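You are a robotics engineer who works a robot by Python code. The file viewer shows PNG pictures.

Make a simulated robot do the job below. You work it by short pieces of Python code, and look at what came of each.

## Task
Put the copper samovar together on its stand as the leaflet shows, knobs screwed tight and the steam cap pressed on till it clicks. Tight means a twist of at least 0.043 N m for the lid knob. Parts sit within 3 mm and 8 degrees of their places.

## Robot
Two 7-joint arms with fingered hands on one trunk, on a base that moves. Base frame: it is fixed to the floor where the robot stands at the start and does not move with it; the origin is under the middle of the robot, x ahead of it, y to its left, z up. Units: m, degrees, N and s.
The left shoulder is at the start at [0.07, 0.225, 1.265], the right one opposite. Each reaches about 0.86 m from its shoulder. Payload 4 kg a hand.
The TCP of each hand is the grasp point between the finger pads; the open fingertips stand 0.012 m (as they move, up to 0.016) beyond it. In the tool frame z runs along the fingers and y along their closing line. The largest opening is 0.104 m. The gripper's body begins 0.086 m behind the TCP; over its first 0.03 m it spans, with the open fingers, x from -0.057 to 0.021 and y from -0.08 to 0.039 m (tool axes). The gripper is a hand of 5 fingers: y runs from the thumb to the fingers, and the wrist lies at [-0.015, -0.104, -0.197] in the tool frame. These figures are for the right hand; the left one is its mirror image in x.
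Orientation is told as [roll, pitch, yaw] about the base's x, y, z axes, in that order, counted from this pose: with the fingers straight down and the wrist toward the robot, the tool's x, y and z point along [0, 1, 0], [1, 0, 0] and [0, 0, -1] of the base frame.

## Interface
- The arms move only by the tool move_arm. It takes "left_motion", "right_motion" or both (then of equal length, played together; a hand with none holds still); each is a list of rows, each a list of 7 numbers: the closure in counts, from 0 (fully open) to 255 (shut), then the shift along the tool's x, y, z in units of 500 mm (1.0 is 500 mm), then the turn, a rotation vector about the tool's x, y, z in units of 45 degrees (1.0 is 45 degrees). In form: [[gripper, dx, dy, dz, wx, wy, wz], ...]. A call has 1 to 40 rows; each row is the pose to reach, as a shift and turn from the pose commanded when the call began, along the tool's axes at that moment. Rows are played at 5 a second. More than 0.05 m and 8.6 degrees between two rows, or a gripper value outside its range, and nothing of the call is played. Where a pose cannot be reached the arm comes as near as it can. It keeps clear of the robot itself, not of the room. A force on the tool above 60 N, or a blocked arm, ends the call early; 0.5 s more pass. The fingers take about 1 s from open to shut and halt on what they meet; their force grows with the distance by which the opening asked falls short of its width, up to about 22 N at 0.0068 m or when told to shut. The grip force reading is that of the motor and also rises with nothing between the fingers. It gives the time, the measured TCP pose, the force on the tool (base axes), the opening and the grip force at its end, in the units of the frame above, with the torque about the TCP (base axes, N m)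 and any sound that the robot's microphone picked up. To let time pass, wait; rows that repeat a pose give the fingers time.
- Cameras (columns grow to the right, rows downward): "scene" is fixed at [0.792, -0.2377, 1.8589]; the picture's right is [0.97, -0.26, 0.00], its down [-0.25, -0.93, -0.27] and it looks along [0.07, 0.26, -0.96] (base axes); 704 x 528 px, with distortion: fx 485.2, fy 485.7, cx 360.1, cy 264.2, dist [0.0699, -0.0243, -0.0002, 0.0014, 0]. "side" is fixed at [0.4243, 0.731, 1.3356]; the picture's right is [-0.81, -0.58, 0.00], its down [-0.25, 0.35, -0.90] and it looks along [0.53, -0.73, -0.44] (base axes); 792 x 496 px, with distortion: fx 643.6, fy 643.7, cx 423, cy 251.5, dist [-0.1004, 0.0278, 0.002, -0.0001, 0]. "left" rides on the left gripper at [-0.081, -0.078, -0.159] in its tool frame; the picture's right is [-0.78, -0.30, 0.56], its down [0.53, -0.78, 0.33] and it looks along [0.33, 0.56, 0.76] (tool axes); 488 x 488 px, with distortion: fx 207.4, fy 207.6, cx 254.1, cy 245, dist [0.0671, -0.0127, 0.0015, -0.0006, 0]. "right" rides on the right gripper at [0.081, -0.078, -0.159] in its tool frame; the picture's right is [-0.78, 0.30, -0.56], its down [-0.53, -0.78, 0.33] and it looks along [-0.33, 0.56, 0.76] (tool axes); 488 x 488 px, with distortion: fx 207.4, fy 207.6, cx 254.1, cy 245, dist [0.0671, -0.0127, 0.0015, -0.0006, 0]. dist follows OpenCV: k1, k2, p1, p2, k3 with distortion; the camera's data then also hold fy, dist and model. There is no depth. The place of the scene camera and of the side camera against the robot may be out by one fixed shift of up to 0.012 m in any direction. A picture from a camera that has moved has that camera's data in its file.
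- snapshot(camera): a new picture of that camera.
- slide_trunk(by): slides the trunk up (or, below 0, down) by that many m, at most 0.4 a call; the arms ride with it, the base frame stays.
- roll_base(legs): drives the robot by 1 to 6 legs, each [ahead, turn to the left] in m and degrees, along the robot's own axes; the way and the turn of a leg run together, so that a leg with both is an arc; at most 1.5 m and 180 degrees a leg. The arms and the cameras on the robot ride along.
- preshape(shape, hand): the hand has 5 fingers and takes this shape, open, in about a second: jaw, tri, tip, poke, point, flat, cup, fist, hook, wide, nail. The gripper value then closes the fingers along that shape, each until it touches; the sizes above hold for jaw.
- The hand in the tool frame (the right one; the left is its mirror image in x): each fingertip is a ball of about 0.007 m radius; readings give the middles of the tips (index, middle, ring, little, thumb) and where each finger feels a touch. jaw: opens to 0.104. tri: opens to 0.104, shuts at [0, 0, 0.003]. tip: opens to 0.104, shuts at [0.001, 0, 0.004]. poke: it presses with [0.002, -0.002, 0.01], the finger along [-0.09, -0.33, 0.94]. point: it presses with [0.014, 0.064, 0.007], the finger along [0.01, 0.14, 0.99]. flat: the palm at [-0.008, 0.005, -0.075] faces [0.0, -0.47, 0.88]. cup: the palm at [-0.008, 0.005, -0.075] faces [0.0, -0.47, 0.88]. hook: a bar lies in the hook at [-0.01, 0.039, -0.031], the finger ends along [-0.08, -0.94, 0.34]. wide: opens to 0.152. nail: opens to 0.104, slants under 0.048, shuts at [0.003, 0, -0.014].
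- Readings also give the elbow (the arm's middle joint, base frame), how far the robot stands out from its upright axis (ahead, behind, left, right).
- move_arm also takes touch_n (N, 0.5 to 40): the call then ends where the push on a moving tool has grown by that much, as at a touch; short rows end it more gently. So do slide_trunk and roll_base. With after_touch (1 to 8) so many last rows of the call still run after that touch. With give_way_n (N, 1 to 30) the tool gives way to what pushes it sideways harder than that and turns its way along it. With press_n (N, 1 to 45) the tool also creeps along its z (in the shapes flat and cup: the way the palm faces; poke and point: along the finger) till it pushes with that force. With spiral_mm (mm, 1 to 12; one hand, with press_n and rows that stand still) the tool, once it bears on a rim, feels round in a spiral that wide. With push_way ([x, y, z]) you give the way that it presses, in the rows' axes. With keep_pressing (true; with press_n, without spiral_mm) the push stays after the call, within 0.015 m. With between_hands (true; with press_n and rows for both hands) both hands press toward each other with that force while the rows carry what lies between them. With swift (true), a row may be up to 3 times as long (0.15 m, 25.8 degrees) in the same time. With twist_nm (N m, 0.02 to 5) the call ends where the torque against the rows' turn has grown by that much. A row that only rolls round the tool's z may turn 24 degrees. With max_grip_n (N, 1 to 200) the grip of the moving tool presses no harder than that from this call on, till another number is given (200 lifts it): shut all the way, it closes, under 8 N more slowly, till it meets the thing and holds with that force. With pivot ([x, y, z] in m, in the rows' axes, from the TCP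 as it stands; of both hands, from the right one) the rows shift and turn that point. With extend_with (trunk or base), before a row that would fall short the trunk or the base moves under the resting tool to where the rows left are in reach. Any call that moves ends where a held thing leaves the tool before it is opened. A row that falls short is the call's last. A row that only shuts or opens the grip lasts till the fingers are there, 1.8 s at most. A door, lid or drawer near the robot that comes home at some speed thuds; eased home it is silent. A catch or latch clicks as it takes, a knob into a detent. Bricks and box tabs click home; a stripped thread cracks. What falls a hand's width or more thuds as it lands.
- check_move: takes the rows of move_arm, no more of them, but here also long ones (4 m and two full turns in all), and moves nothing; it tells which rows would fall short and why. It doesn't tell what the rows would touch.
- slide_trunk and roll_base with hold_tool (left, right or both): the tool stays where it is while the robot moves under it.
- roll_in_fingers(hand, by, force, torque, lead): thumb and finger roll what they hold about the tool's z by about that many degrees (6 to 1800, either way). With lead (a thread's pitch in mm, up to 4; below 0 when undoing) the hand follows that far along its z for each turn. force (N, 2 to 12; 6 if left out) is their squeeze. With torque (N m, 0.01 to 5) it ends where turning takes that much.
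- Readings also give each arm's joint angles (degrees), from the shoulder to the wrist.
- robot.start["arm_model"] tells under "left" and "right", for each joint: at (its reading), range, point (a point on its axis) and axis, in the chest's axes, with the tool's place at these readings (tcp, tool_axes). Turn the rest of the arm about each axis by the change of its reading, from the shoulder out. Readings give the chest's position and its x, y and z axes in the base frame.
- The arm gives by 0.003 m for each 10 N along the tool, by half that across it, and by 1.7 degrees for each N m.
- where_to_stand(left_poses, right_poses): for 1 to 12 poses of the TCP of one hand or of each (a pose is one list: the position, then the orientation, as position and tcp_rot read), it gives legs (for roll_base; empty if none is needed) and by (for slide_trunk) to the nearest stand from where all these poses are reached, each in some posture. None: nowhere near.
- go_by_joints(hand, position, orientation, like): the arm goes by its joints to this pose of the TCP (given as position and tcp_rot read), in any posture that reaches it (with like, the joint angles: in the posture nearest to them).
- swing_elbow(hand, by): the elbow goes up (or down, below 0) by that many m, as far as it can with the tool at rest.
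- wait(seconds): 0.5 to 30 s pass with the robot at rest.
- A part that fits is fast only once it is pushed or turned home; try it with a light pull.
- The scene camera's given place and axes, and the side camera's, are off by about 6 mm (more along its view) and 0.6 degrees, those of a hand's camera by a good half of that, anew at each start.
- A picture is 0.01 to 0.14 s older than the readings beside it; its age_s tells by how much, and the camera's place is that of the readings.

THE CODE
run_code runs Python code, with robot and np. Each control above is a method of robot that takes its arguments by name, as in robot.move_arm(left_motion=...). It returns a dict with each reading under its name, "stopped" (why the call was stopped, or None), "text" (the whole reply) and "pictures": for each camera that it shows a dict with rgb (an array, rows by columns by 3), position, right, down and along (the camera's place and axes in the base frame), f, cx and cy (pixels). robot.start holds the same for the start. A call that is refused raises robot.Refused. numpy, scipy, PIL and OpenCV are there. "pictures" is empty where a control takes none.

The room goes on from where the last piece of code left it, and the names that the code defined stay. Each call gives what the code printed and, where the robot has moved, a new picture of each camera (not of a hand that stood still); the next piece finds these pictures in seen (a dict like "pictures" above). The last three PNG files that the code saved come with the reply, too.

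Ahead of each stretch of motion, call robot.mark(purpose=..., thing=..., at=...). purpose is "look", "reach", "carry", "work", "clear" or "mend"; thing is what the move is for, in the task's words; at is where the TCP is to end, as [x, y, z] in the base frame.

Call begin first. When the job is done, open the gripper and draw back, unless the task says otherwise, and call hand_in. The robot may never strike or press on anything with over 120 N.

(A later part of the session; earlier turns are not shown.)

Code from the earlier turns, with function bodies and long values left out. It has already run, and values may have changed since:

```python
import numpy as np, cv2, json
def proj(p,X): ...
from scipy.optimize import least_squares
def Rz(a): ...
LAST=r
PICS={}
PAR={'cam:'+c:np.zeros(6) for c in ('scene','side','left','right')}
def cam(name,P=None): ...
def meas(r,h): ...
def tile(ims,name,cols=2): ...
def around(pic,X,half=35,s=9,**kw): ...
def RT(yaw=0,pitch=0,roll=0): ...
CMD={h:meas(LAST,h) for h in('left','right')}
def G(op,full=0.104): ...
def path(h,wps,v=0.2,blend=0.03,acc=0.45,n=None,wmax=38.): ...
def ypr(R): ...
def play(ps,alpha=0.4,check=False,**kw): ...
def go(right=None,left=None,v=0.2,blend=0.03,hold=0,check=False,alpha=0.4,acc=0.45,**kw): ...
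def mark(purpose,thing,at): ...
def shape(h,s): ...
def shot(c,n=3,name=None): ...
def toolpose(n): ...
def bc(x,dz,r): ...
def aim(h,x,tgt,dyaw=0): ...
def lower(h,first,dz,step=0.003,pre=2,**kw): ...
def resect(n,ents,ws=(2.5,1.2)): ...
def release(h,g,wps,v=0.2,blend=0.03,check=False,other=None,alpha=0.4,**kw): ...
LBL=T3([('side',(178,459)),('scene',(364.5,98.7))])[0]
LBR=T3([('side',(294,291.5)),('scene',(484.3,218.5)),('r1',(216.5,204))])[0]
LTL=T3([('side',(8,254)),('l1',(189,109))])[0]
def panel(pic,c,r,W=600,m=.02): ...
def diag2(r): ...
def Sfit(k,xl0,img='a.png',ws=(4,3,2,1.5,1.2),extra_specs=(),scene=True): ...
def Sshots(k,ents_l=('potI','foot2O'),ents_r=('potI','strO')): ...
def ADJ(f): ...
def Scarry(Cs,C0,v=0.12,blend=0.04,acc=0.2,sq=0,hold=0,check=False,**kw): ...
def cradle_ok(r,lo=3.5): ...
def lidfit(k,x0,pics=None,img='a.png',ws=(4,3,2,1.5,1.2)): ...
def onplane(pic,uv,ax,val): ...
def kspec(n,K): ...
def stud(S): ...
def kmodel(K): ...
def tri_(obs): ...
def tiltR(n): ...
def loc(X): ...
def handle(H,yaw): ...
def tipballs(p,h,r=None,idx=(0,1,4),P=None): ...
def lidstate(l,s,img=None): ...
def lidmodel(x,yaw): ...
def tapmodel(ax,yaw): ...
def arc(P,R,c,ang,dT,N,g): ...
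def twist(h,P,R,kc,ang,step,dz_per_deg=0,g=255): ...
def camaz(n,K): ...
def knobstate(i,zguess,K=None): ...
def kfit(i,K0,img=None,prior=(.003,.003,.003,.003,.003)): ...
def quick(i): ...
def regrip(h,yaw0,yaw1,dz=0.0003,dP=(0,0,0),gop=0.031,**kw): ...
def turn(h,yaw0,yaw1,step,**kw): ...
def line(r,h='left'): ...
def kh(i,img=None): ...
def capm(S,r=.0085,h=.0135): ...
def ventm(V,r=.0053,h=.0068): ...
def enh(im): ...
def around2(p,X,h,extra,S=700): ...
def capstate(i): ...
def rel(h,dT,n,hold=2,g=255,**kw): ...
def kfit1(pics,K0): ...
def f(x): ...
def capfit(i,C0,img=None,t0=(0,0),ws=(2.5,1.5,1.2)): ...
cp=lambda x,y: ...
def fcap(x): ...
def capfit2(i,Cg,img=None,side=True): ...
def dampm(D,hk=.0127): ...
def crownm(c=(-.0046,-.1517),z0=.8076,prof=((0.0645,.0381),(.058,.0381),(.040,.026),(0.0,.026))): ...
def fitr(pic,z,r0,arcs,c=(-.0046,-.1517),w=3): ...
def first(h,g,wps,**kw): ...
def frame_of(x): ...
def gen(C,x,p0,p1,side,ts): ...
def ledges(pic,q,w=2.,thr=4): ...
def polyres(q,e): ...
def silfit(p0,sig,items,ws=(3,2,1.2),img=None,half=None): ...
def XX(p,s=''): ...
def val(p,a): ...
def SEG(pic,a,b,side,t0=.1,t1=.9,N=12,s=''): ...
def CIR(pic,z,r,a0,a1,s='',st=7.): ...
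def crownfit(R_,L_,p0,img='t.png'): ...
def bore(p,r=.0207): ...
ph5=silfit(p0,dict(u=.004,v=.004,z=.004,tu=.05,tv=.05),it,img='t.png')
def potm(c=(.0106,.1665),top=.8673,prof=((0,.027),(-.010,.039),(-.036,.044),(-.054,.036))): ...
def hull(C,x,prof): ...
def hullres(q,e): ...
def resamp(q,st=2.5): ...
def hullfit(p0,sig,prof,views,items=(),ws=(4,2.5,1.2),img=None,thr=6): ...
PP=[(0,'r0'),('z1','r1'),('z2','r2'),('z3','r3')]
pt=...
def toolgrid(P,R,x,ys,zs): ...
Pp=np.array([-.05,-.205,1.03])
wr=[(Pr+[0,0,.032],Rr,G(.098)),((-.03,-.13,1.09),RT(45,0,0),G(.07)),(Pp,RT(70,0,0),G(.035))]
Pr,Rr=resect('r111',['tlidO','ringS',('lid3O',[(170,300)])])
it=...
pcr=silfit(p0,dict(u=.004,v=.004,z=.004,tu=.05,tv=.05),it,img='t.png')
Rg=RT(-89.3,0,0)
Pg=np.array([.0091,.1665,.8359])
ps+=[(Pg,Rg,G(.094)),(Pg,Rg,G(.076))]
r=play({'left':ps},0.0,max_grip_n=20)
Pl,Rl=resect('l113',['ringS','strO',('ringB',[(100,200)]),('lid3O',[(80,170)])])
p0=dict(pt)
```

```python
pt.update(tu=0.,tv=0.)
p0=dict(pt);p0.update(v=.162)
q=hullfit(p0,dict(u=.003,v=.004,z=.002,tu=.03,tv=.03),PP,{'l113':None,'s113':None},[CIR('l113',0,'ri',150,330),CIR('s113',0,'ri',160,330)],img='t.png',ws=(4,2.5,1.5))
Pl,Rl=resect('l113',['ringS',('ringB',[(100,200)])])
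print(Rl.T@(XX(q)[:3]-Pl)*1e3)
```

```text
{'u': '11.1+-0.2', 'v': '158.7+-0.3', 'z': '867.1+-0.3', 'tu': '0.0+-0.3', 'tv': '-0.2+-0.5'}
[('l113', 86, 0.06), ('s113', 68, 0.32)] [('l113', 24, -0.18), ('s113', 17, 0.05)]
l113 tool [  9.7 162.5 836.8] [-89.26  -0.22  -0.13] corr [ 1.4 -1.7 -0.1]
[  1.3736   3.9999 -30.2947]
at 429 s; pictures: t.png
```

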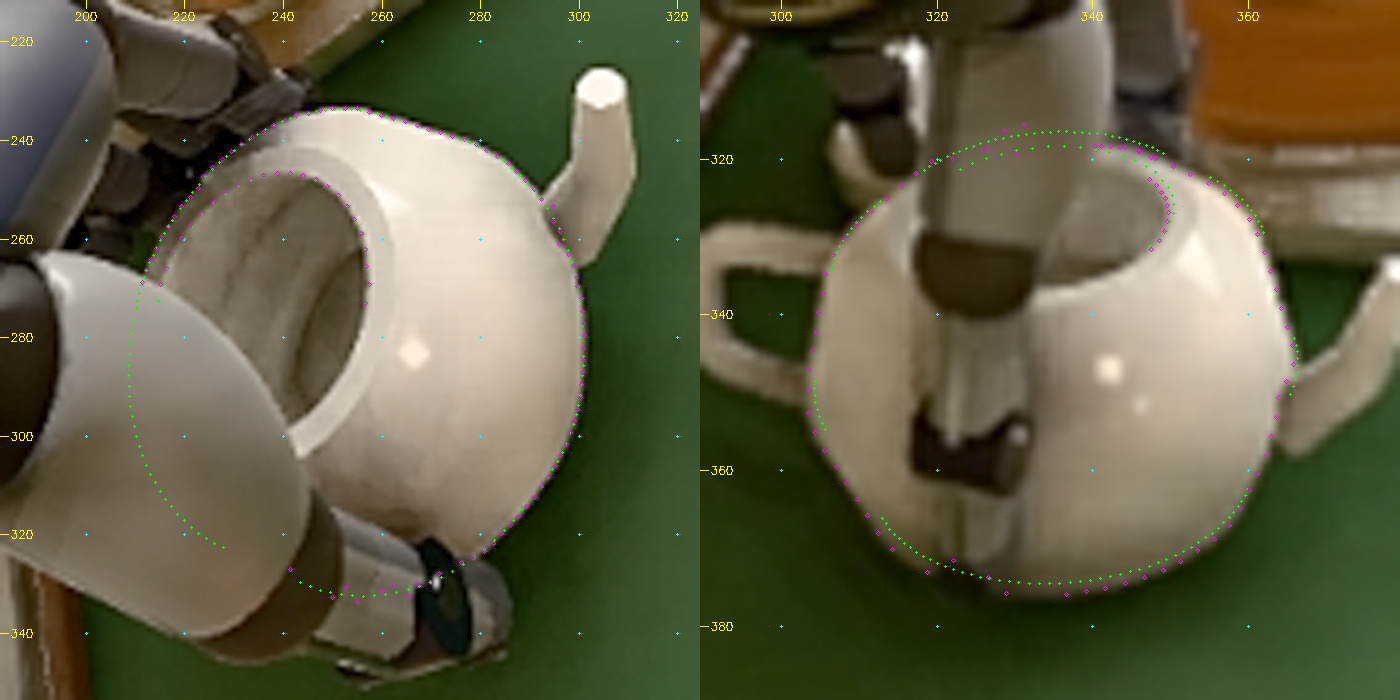

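```python
POT=np.array([.0014,.0035,-.0303])
P,R=meas(LAST,'left');CMD['left']=(P,R)
Rh=Rz(89.6)@R
Ph=np.array([pcr['u'],pcr['v'],1.0584+.0597+.011])-Rh@POT
print(Ph*1e3,ypr(Rh))
wl=[(P+[0,.002,.03],R),((.005,.205,.93),R),((0,.205,1.06),Rz(20)@R),((-.003,.10,1.122),Rz(60)@R),(Ph+[0,.01,.018],Rh),(Ph,Rh)]
go(left=wl,v=.15,blend=.02,acc=.3,check=True)
print(len(path('left',wl,.15,.02,.3)))
```

```text
[  -3.8766   -9.8716 1098.7939] [ 0.4 -0.1  0. ]
every row is in reach
left fingertips at the last pose, as now bent (base frame): [[1.075, 0.047, 1.097], [1.066, 0.063, 1.097], [1.057, 0.076, 1.101], [1.051, 0.09, 1.116], [0.986, 0.009, 1.097]]
21
at 429 s; pictures: scene, side
```

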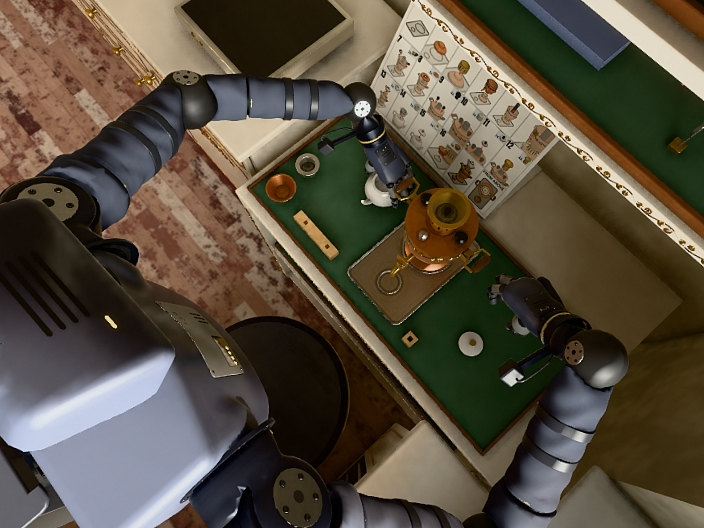

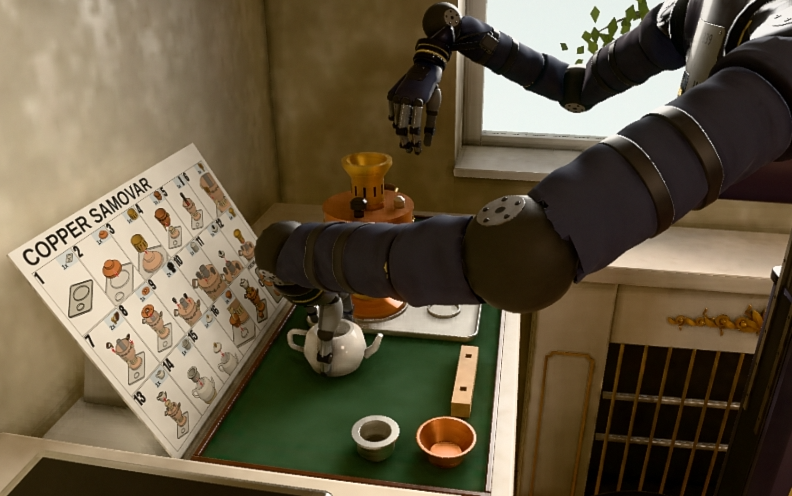

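```python
mark('carry','teapot',Ph)
r=go(left=[(P+[0,.001,.02],R)],v=.06,alpha=0.)
print(r['left_fingertips'],r.get('left_touch'))
shot('left',1,'l114')
a=PICS['l113']['rgb'][215:345,195:325];b=PICS['l114']['rgb'][215:345,195:325]
tile([cv2.resize(np.clip(x,0,255).astype(np.uint8),None,fx=5,fy=5,interpolation=cv2.INTER_CUBIC) for x in (a,b)],'t.png',2)
Pt,Rt=toolpose('l114');p0=dict(q);c=Pt+Rt@POT;p0.update(u=c[0],v=c[1],z=c[2])
q2=hullfit(p0,dict(u=.003,v=.004,z=.003,tu=.03,tv=.03),PP,{'l114':None},[CIR('l114',0,'ri',150,330)],ws=(2.5,1.5));print(Rt.T@(XX(q2)[:3]-Pt)*1e3)
```

```text
left miss mm [ 0.2 -0.2  1.2] deg [ 0.1 -0.1  0. ]
t 429.8 stopped: None
   left_touch: [[-0.005, 0.0463, 0.0035], [0.0107, 0.0443, 0.0038], -, -, [0.0004, -0.0406, 0.0034]]
   left joints allow a turn about the tool's z of: [60.0, -230.0]
left P [  9.9 165.9 857.8] ypr [-89.2   0.    0.1] F [ 0.   0.8 -0.3] M [-0.04 -0.    0.  ] open 0.0859 grip 20.5 jaw q [63.1, 31.3, -80.7, 65.9, 106.4, -58.3, -69.3]
[[-0.0061, 0.0501, 0.0038], [0.0108, 0.0503, 0.0047], [0.0287, 0.0473, 0.0], [0.0431, 0.0472, -0.0152], [0.0, -0.0444, 0.0041]] [[-0.005, 0.0463, 0.0035], [0.0107, 0.0443, 0.0038], None, None, [0.0004, -0.0406, 0.0034]]
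{'u': '11.0+-0.2', 'v': '161.4+-0.3', 'z': '888.1+-0.4', 'tu': '0.4+-0.3', 'tv': '-0.7+-0.4'}
[('l114', 82, -0.02)] [('l114', 24, -0.05)]
[  1.5033   4.1182 -30.9446]
at 430 s; pictures: scene, left, side, t.png
```

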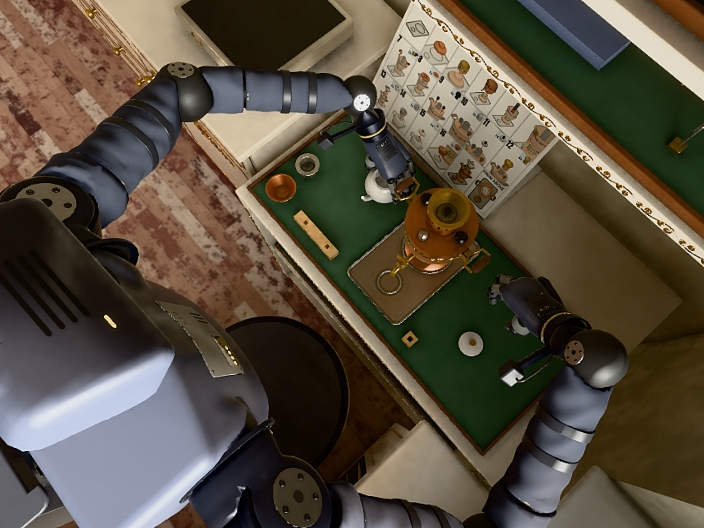

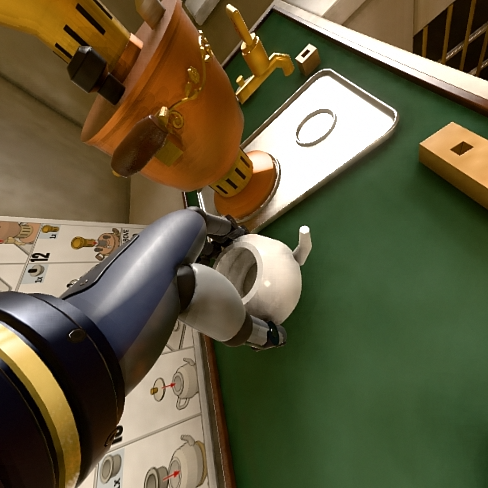

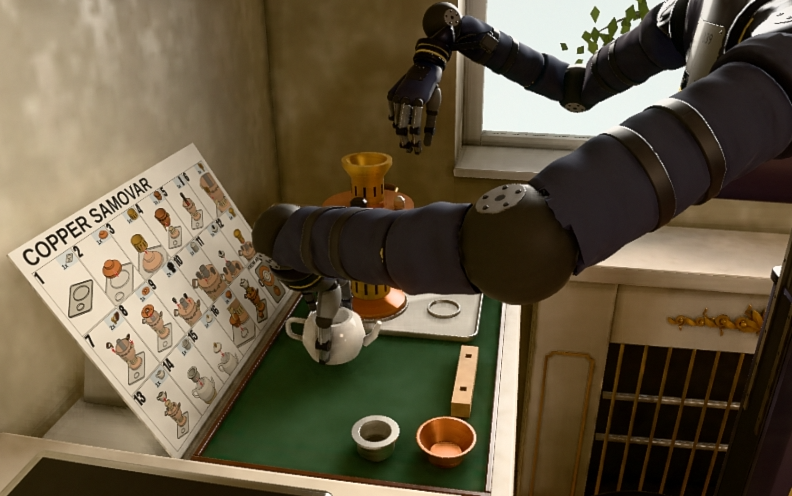

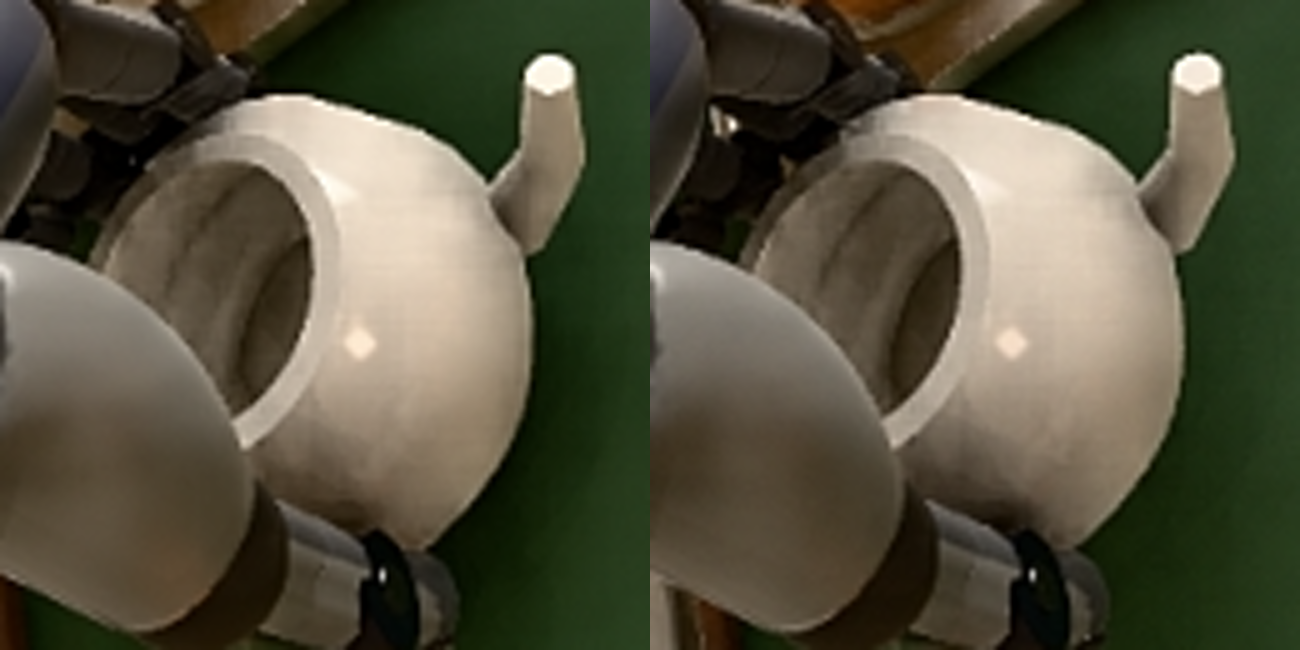

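```python
POT=np.array([.0015,.004,-.0307])
Ph=np.array([pcr['u'],pcr['v'],1.0584+.0597+.010])-Rh@POT
wl=[(P+[0,.004,.04],R),((.005,.205,.935),R),((0,.205,1.06),Rz(20)@R),((-.003,.10,1.122),Rz(60)@R),(Ph+[0,.01,.018],Rh),(Ph,Rh)]
r=go(left=wl,v=.15,blend=.02,acc=.3,alpha=0.)
print(r['left_fingertips'],r.get('left_touch'))
shot('left',3,'l115');shot('right',3,'r115');shot('side',3,'s115');shot('scene',3,'c115')
X=np.array([0,-.008,1.09])
tile([around2('r115',X,62,[]),around2('s115',X,62,[]),around2('l115',X,70,[])],'t.png',2)
```

```text
left miss mm [0.4 0.  0.9] deg [-0.1 -0.   0.3]
t 434.2 stopped: None
   left_touch: [[-0.0047, 0.046, 0.0041], [0.0102, 0.045, 0.0039], -, -, [0.001, -0.0413, 0.0029]]
   left joints allow a turn about the tool's z of: [150.0, -90.0]
left P [  -4.   -10.  1098.3] ypr [ 0.7 -0.1 -0.1] F [ 0.4  0.5 -0.7] M [-0.01  0.03  0.01] open 0.0859 grip 20.6 jaw q [93.4, 10.5, -89.0, 93.9, 56.7, -87.1, 83.9]
[[-0.0061, 0.0501, 0.0038], [0.0108, 0.0503, 0.0047], [0.0287, 0.0473, 0.0], [0.0431, 0.0472, -0.0152], [0.0, -0.0444, 0.0041]] [[-0.0047, 0.046, 0.0041], [0.0102, 0.045, 0.0039], None, None, [0.001, -0.0413, 0.0029]]
at 434 s; pictures: scene, left, side, t.png
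```

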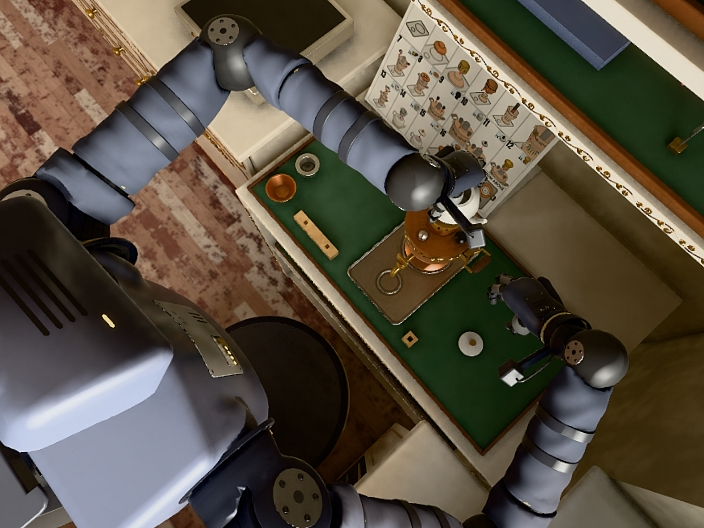

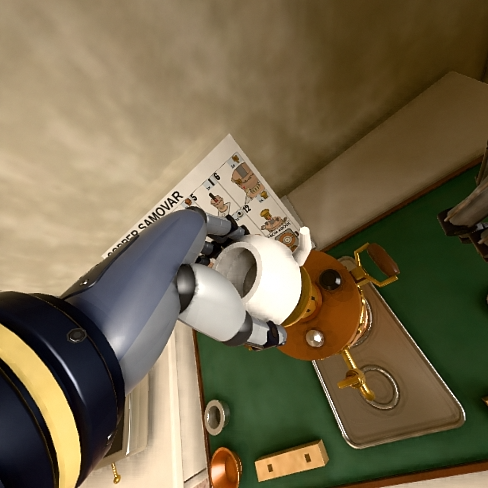

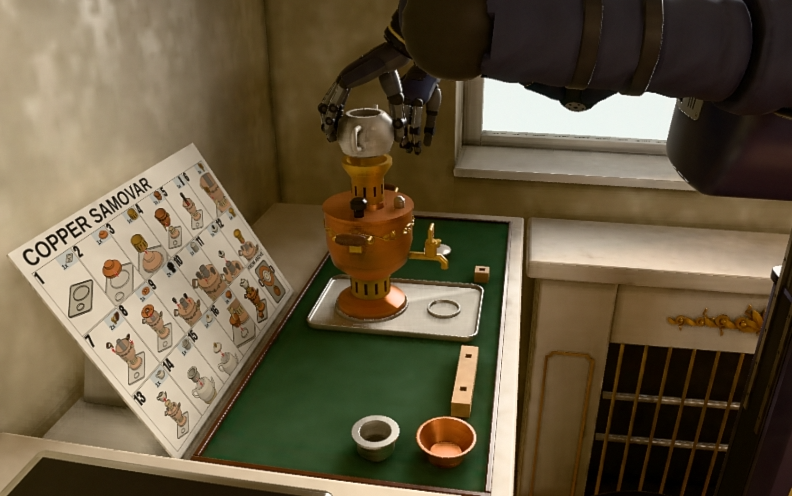

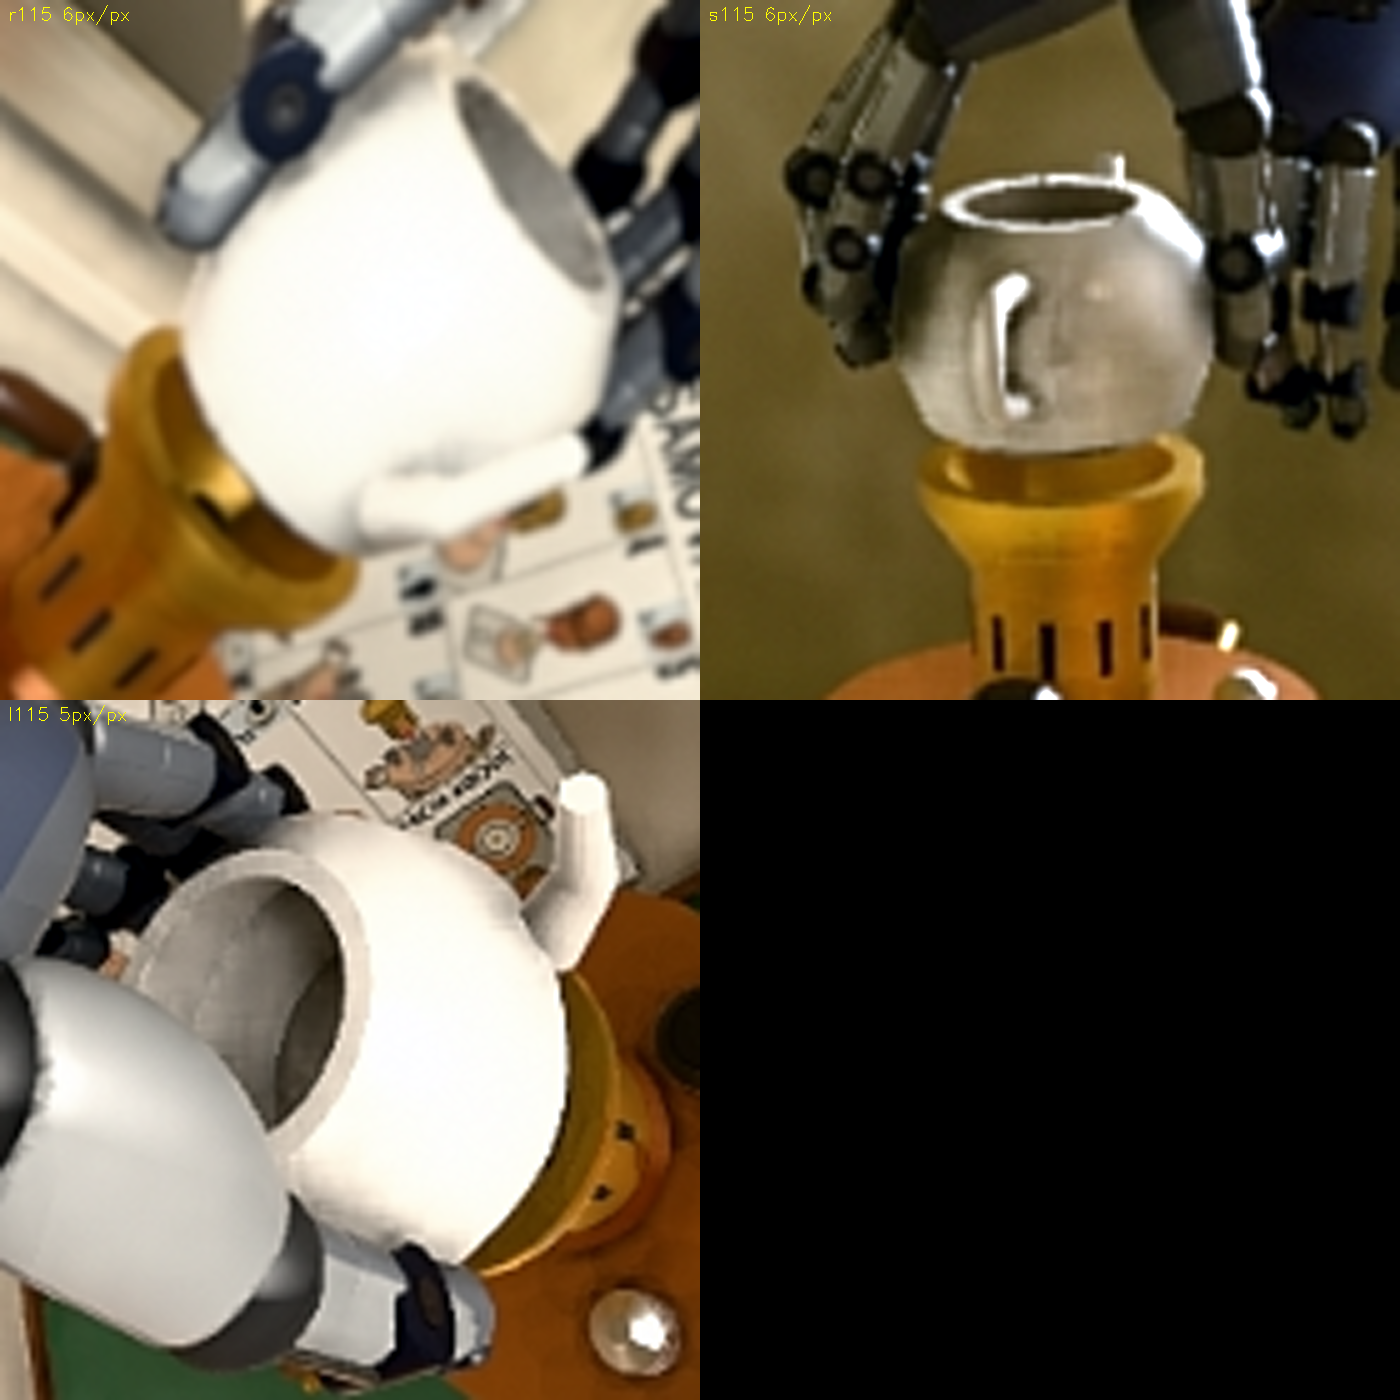

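```python
Pr,Rr=resect('r115',['tlidO','ringS',('lid3O',[(170,300)]),('crown2O',[(170,300)])])
Pl,Rl=resect('l115',['strO','strI','bowlO',('ringS',[(100,330)]),('lid3O',[(160,300)]),('crown2O',[(190,270)])])
c=Pl+Rl@POT;p0=dict(pt);p0.update(u=c[0],v=c[1],z=c[2])
asd=camaz('s115',c);ar=camaz('r115',c);al=camaz('l115',c);print(asd,ar,al)
q3=hullfit(p0,dict(u=.003,v=.004,z=.003,tu=.03,tv=.03),PP,{'l115':None,'r115':None,'s115':None},[CIR('l115',0,'ri',240,420),CIR('r115',0,'ri',ar-100,ar+200),CIR('s115',0,'ri',0,355)],ws=(2.5,1.5),img='t.png');print(Rl.T@(XX(q3)[:3]-Pl)*1e3)
p0=dict(pcr);it=[]
for sd in (1,-1): it+=[SEG('s115',('zn','rn'),('H','rb'),sd,.1,.7),SEG('s115',('zb','R'),('zn','rn'),sd,.15,.85)]
it+=[CIR('s115',0,'Ri',asd-100,asd+100)]
silfit(p0,dict(u=.002,v=.0005,z=.002),it)
spx={'l115':(305.0,230.3),'r115':None}
tile([panel('l113',4,2,W=600),panel('l113',5,2,W=600),panel('side1',4,2,W=600),panel('side1',5,2,W=600)],'t2.png',2)
```

```text
r115 tool [ -48.2 -204.7 1028.4] [70.21 -0.17 -0.36] corr [-0.6  0.6 -1.5]
l115 tool [  -4.5  -10.7 1099. ] [ 0.5  -0.17 -0.06] corr [-0.2 -0.1  0.5]
104.54588922529666 -122.27733027395945 -134.90253958968637
{'u': '-0.4+-0.2', 'v': '-9.2+-0.2', 'z': '1129.1+-0.1', 'tu': '0.1+-0.3', 'tv': '-0.8+-0.3'}
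[('l115', 88, 0.04), ('r115', 90, 0.08), ('s115', 71, -0.09)] [('l115', 24, 0.27), ('r115', 39, -0.1), ('s115', 50, 0.02)]
[  1.4349   4.2094 -30.091 ]
{'u': '-0.3+-0.2', 'v': '-8.5+-0.6', 'z': '1059.1+-0.4'}
[('s115', 12, 0.26), ('s115', 12, -0.17), ('s115', 12, 0.13), ('s115', 12, -0.0), ('s115', 26, 0.04)]
at 434 s; pictures: t.png, t2.png
```

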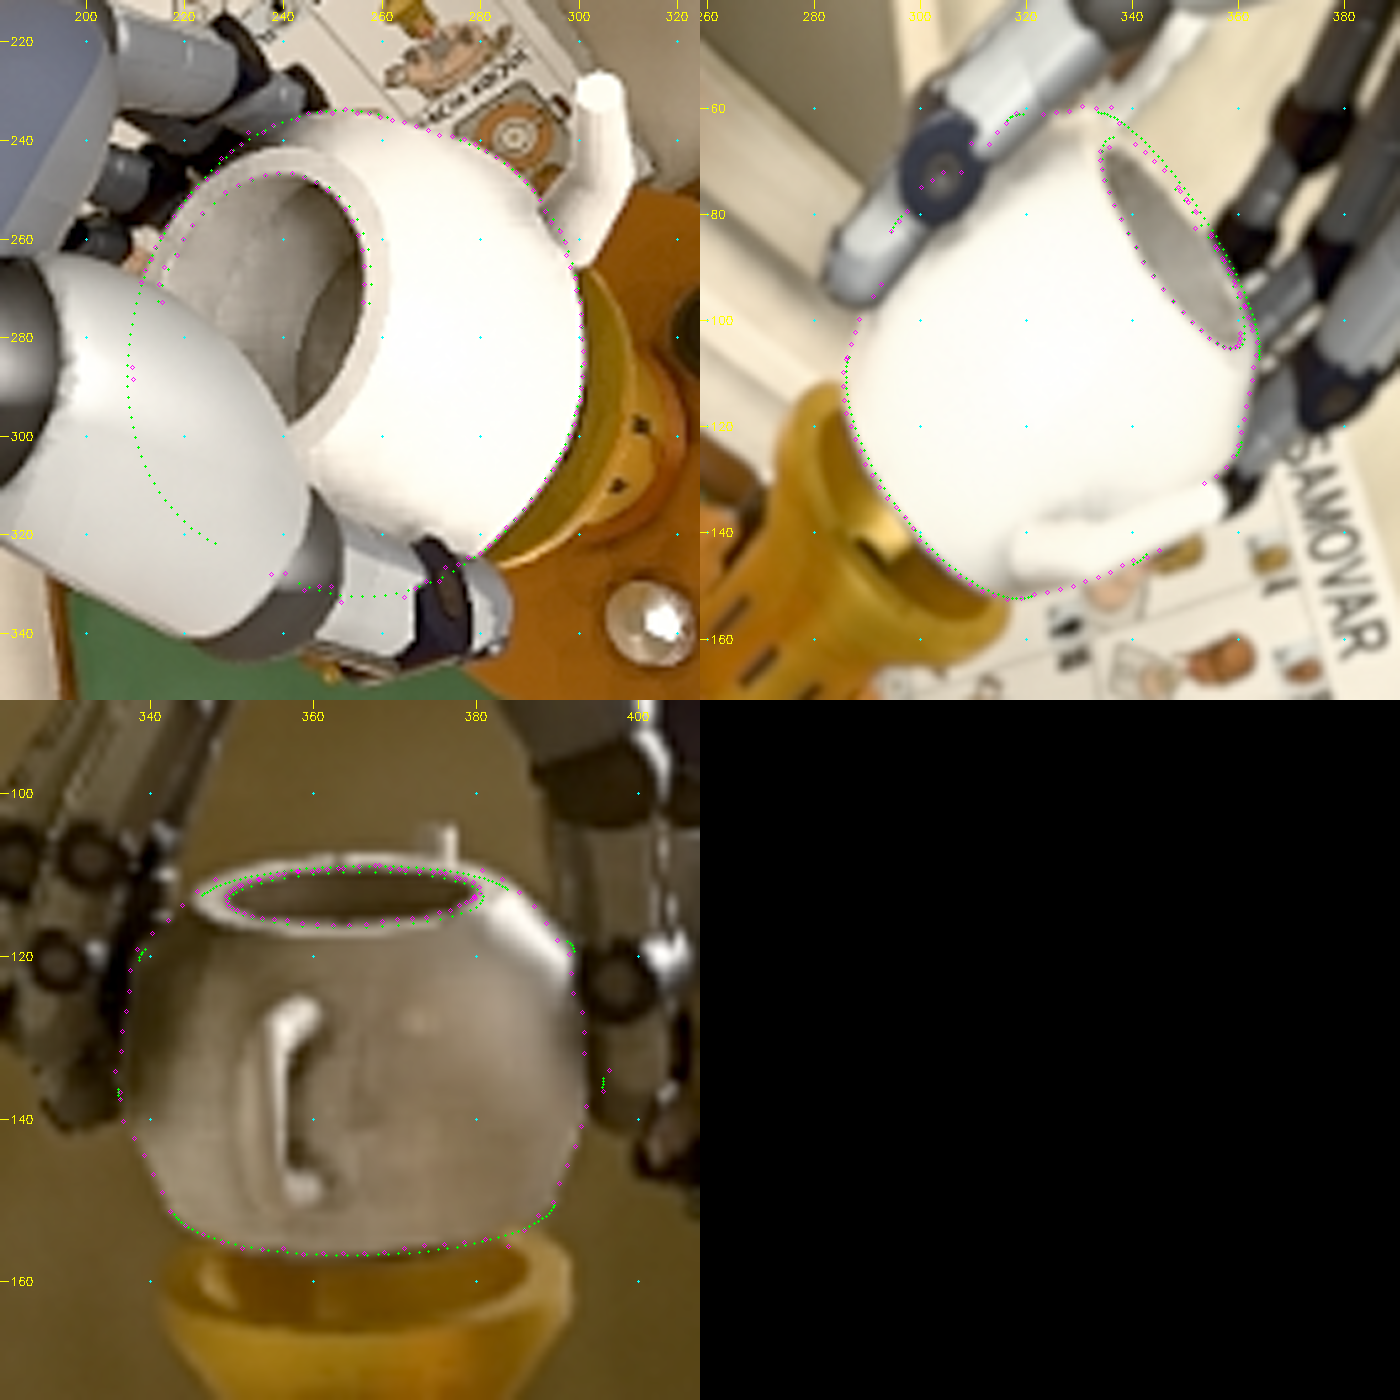

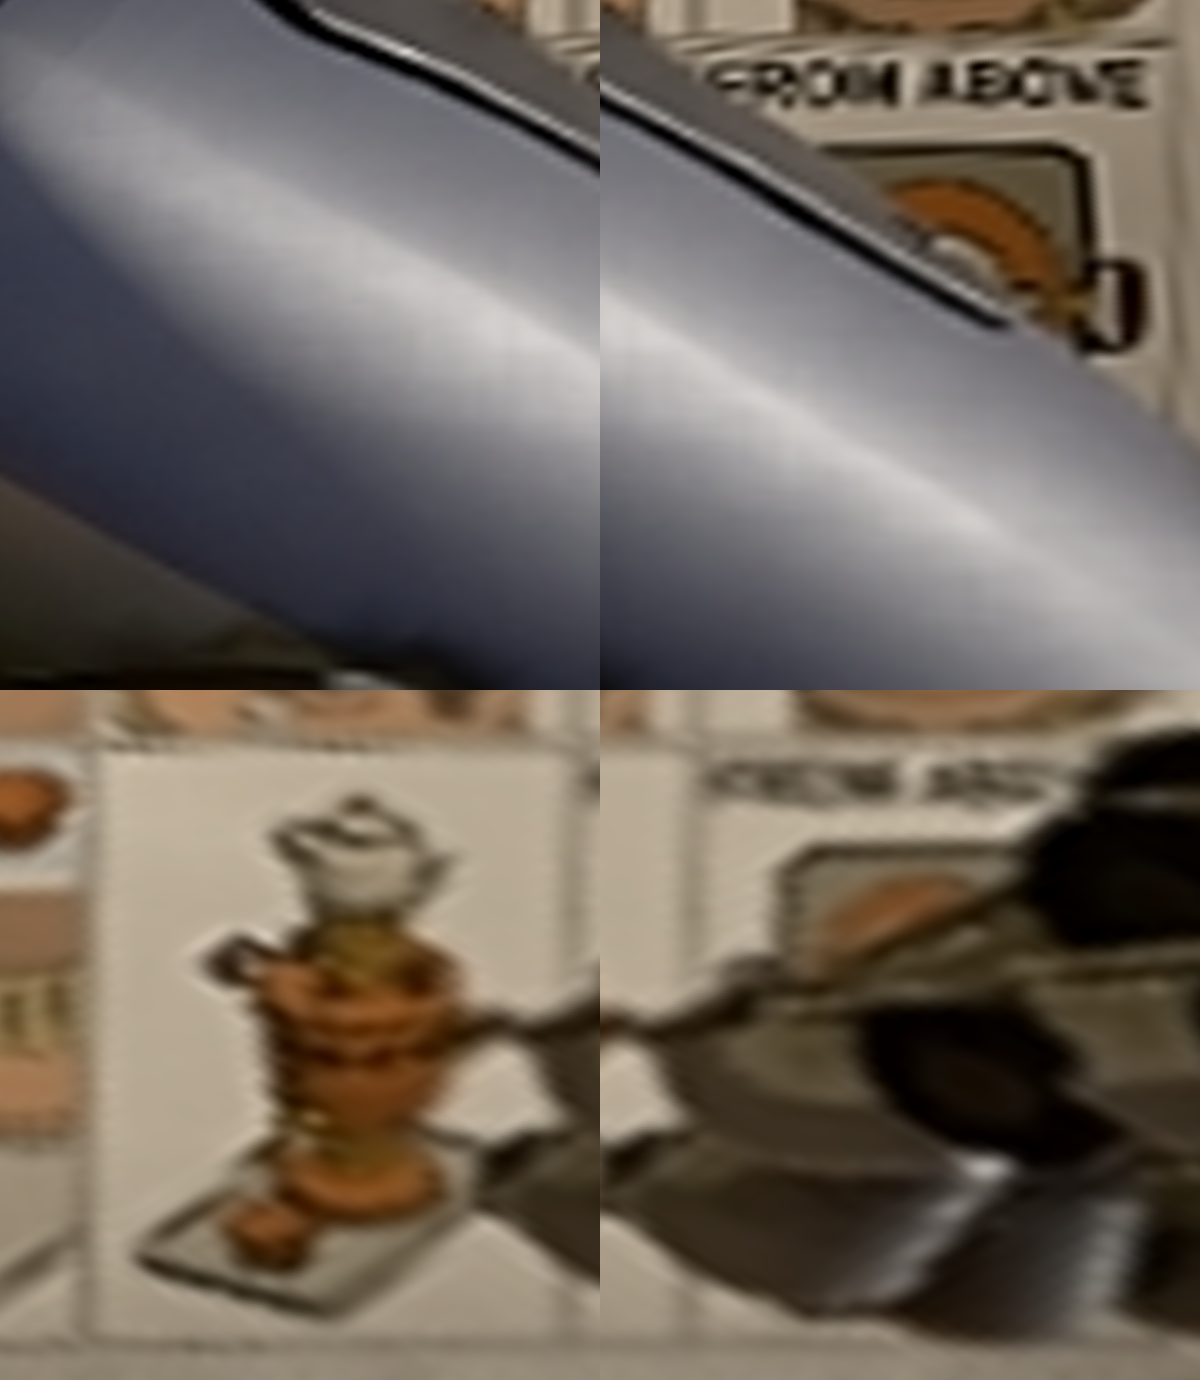

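```python
ex=LBR-LBL;ey=LBL-LTL;Xp=LTL+ex*(.015+.161*5.5)+ey*(.093+.293*2.5)
good=[]
for n in PICS:
    try:
        p=cam(n);qq=proj(p,Xp);H,W=PICS[n]['rgb'].shape[:2]
        if 15<qq[0]<W-15 and 15<qq[1]<H-15 and (Xp-p['position'])@p['along']>0:
            a=proj(p,Xp+ex*.08)-qq;b=proj(p,Xp+ey*.14)-qq;good.append((float(round(abs(a[0]*b[1]-a[1]*b[0]))),n))
    except Exception as e: pass
good=sorted(good)[::-1];print(good[:40])
tile([panel(n,5,2,W=300) for _,n in good[:20]],'t.png',5)
```

```text
[(1449.0, 'r7'), (986.0, 'r105'), (985.0, 'r104'), (815.0, 'r103'), (794.0, 'r98'), (793.0, 'r99'), (756.0, 'l46'), (738.0, 'l50'), (727.0, 'l1'), (717.0, 'l26'), (709.0, 'l47'), (706.0, 'l77'), (705.0, 'l48'), (702.0, 'l78'), (695.0, 'r97'), (695.0, 'r23'), (683.0, 'r4'), (679.0, 'l51'), (644.0, 'l49'), (634.0, 'r3'), (616.0, 'r12'), (610.0, 'l76'), (597.0, 'l25'), (563.0, 'r6'), (561.0, 'r9'), (561.0, 'r22'), (537.0, 'l10'), (536.0, 'r50'), (535.0, 'l3'), (534.0, 'l6'), (534.0, 'l11'), (533.0, 'l7'), (533.0, 'l4'), (533.0, 'l2'), (532.0, 'l5'), (532.0, 'l17'), (532.0, 'l12'), (530.0, 'r47'), (523.0, 'r46'), (516.0, 'r21')]
at 434 s; pictures: t.png
```

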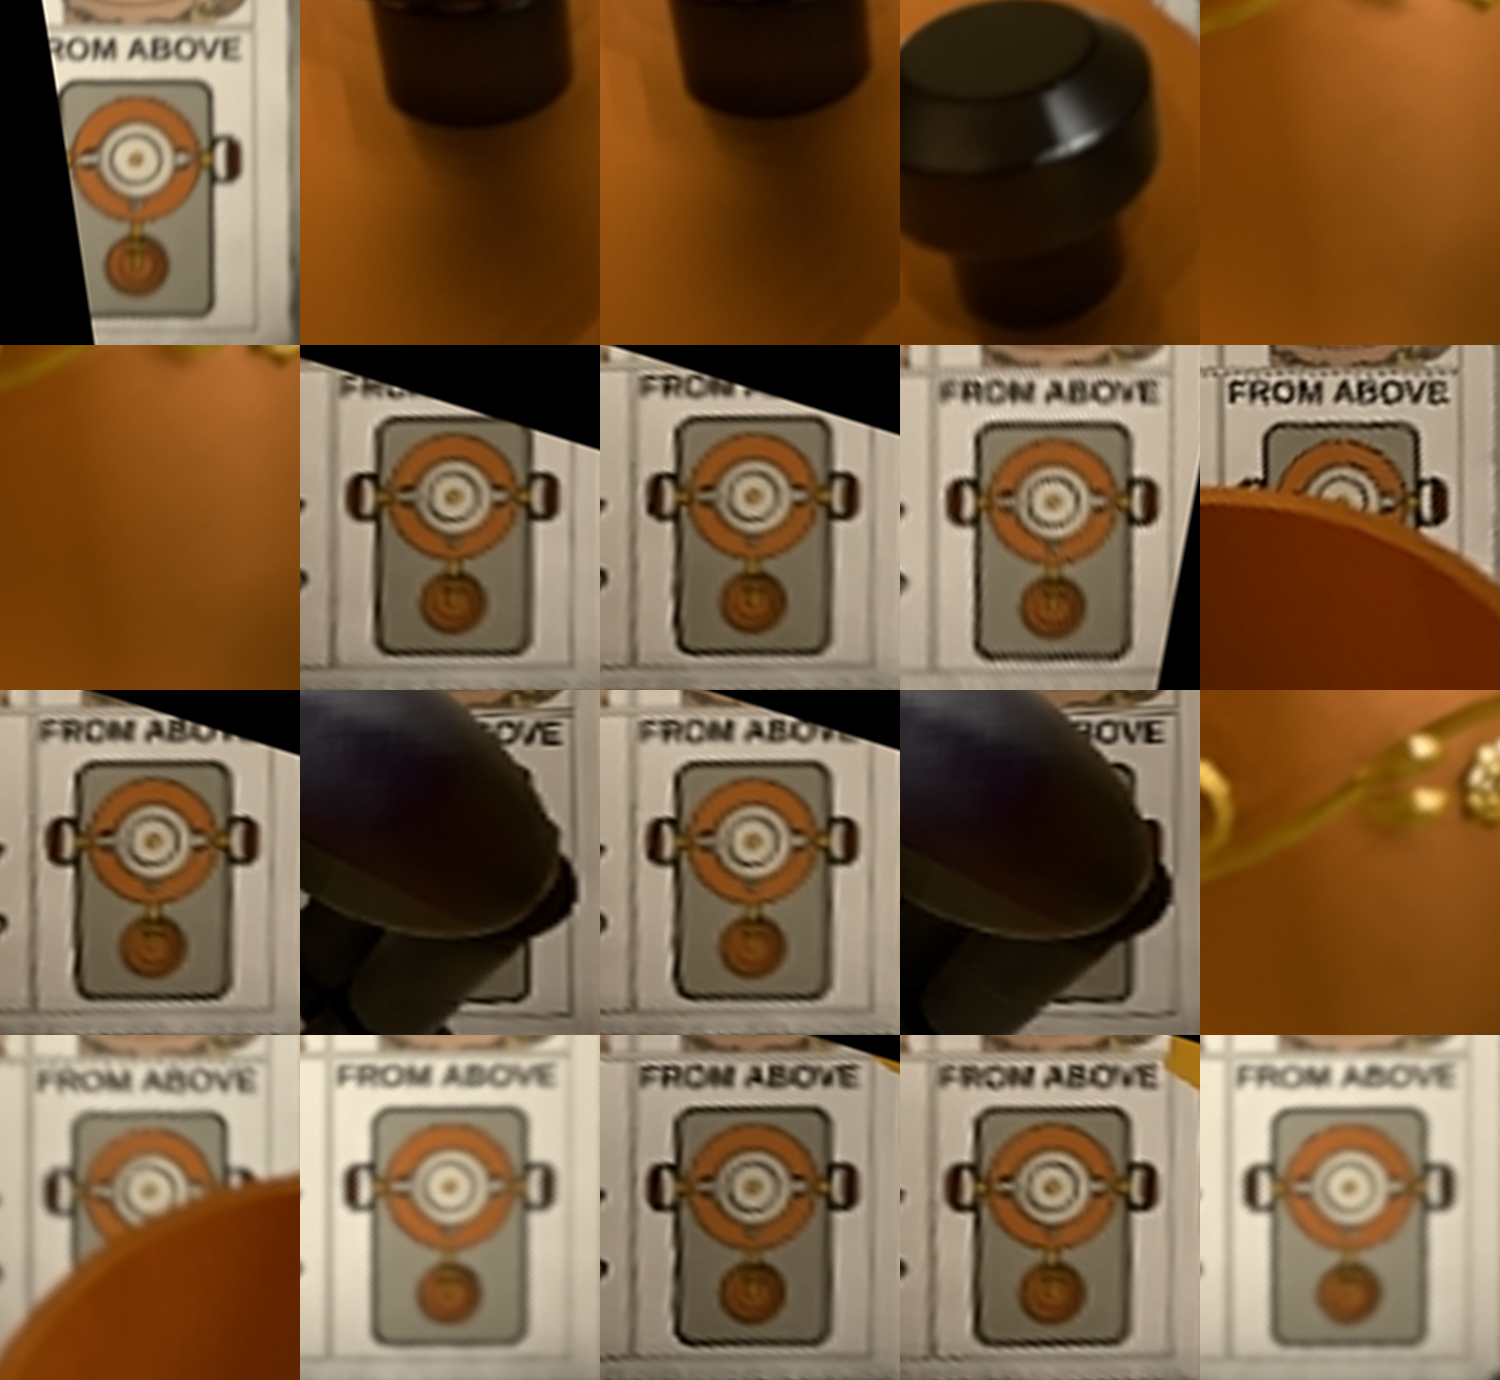

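```python
obs={'l115':(304.0,230.3),'s115':(374.8,104.3),'r115':(356.5,133.5)}
s=least_squares(lambda x:np.concatenate([proj(cam(n),x)-q for n,q in obs.items()]),[0,-.074,1.125]);sp=s.x
hd=np.degrees(np.arctan2(sp[1]-q3['v'],sp[0]-q3['u']));print((sp*1e3).round(1),s.fun.round(1),'heading',hd)
CMD['left']=(Pl,Rl)
xb=XX(q3);xb[:3]=bc(xb,-.0558,0)[:3];xb[3:]*=.6
P1,R1=aim('left',xb,(pcr['u'],pcr['v'],xb[2]-.004),dyaw=float(np.clip(-90.7-hd,-2,2)))
print(P1*1e3,ypr(R1))
r=lower('left',(P1,R1),.016,step=.002,pre=2,touch_n=2.5)
shot('left',3,'l116');shot('right',3,'r116');shot('side',3,'s116')
Pr,Rr=resect('r116',['tlidO','ringS',('lid3O',[(170,300)])])
Pl,Rl=resect('l116',['strO','strI','bowlO',('ringS',[(100,330)]),('lid3O',[(160,300)])])
def potfit(L_,R_,S_,c,img='t.png'):
    p0=dict(pt);p0.update(u=c[0],v=c[1],z=c[2])
    return hullfit(p0,dict(u=.003,v=.004,z=.003,tu=.03,tv=.03),PP,{L_:None,R_:None,S_:None},[CIR(L_,0,'ri',240,420),CIR(R_,0,'ri',ar-100,ar+200),CIR(S_,0,'ri',0,355)],ws=(2.5,1.5),img=img)
q4=potfit('l116','r116','s116',Pl+Rl@POT)
```

```text
[  -0.1  -74.7 1126.3] [-0.2 -0.6  0.6  0.7 -0.2 -0.3] heading -89.68342202640332
[  -4.5335  -10.4388 1095.0103] [-0.5171 -0.2082 -0.5387]
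left miss mm [-0.6  0.5  6.8] deg [-0.16  0.21  0.22]
t 436.6 stopped: stopped in row 10 (left hand): the force on the tool changed by as much as was asked; the commanded pose now lies on the row's line, as far along as the tool got
   left_touch: [[-0.0045, 0.0462, 0.0035], [0.0097, 0.0454, 0.0034], -, -, [0.0016, -0.041, 0.003]]
   left joints allow a turn about the tool's z of: [150.0, -90.0]
   stopped in row 10 (left hand): the force on the tool changed by as much as was asked; the commanded pose now lies on the row's line, as far along as the tool got
left P [  -5.1  -10.  1085.8] ypr [-0.3  0.  -0.7] F [ 0.1  0.  -1.7] M [-0.   -0.03  0.  ] open 0.0852 grip 20.4 jaw q [91.8, 11.1, -89.5, 94.6, 55.1, -85.5, 84.2]
r116 tool [ -48.3 -204.8 1028.7] [70.19 -0.18 -0.33] corr [-0.4  0.4 -1.2]
l116 tool [  -5.2  -10.8 1084.8] [-0.41 -0.12 -0.77] corr [ 0.4 -0.6 -0.4]
{'u': '-0.7+-0.2', 'v': '-9.0+-0.2', 'z': '1114.9+-0.1', 'tu': '0.4+-0.3', 'tv': '-0.0+-0.3'}
[('l116', 86, 0.01), ('r116', 77, 0.15), ('s116', 71, 0.29)] [('l116', 25, 0.0), ('r116', 42, 0.1), ('s116', 50, 0.19)]
at 437 s; pictures: scene, left, side, t.png
```

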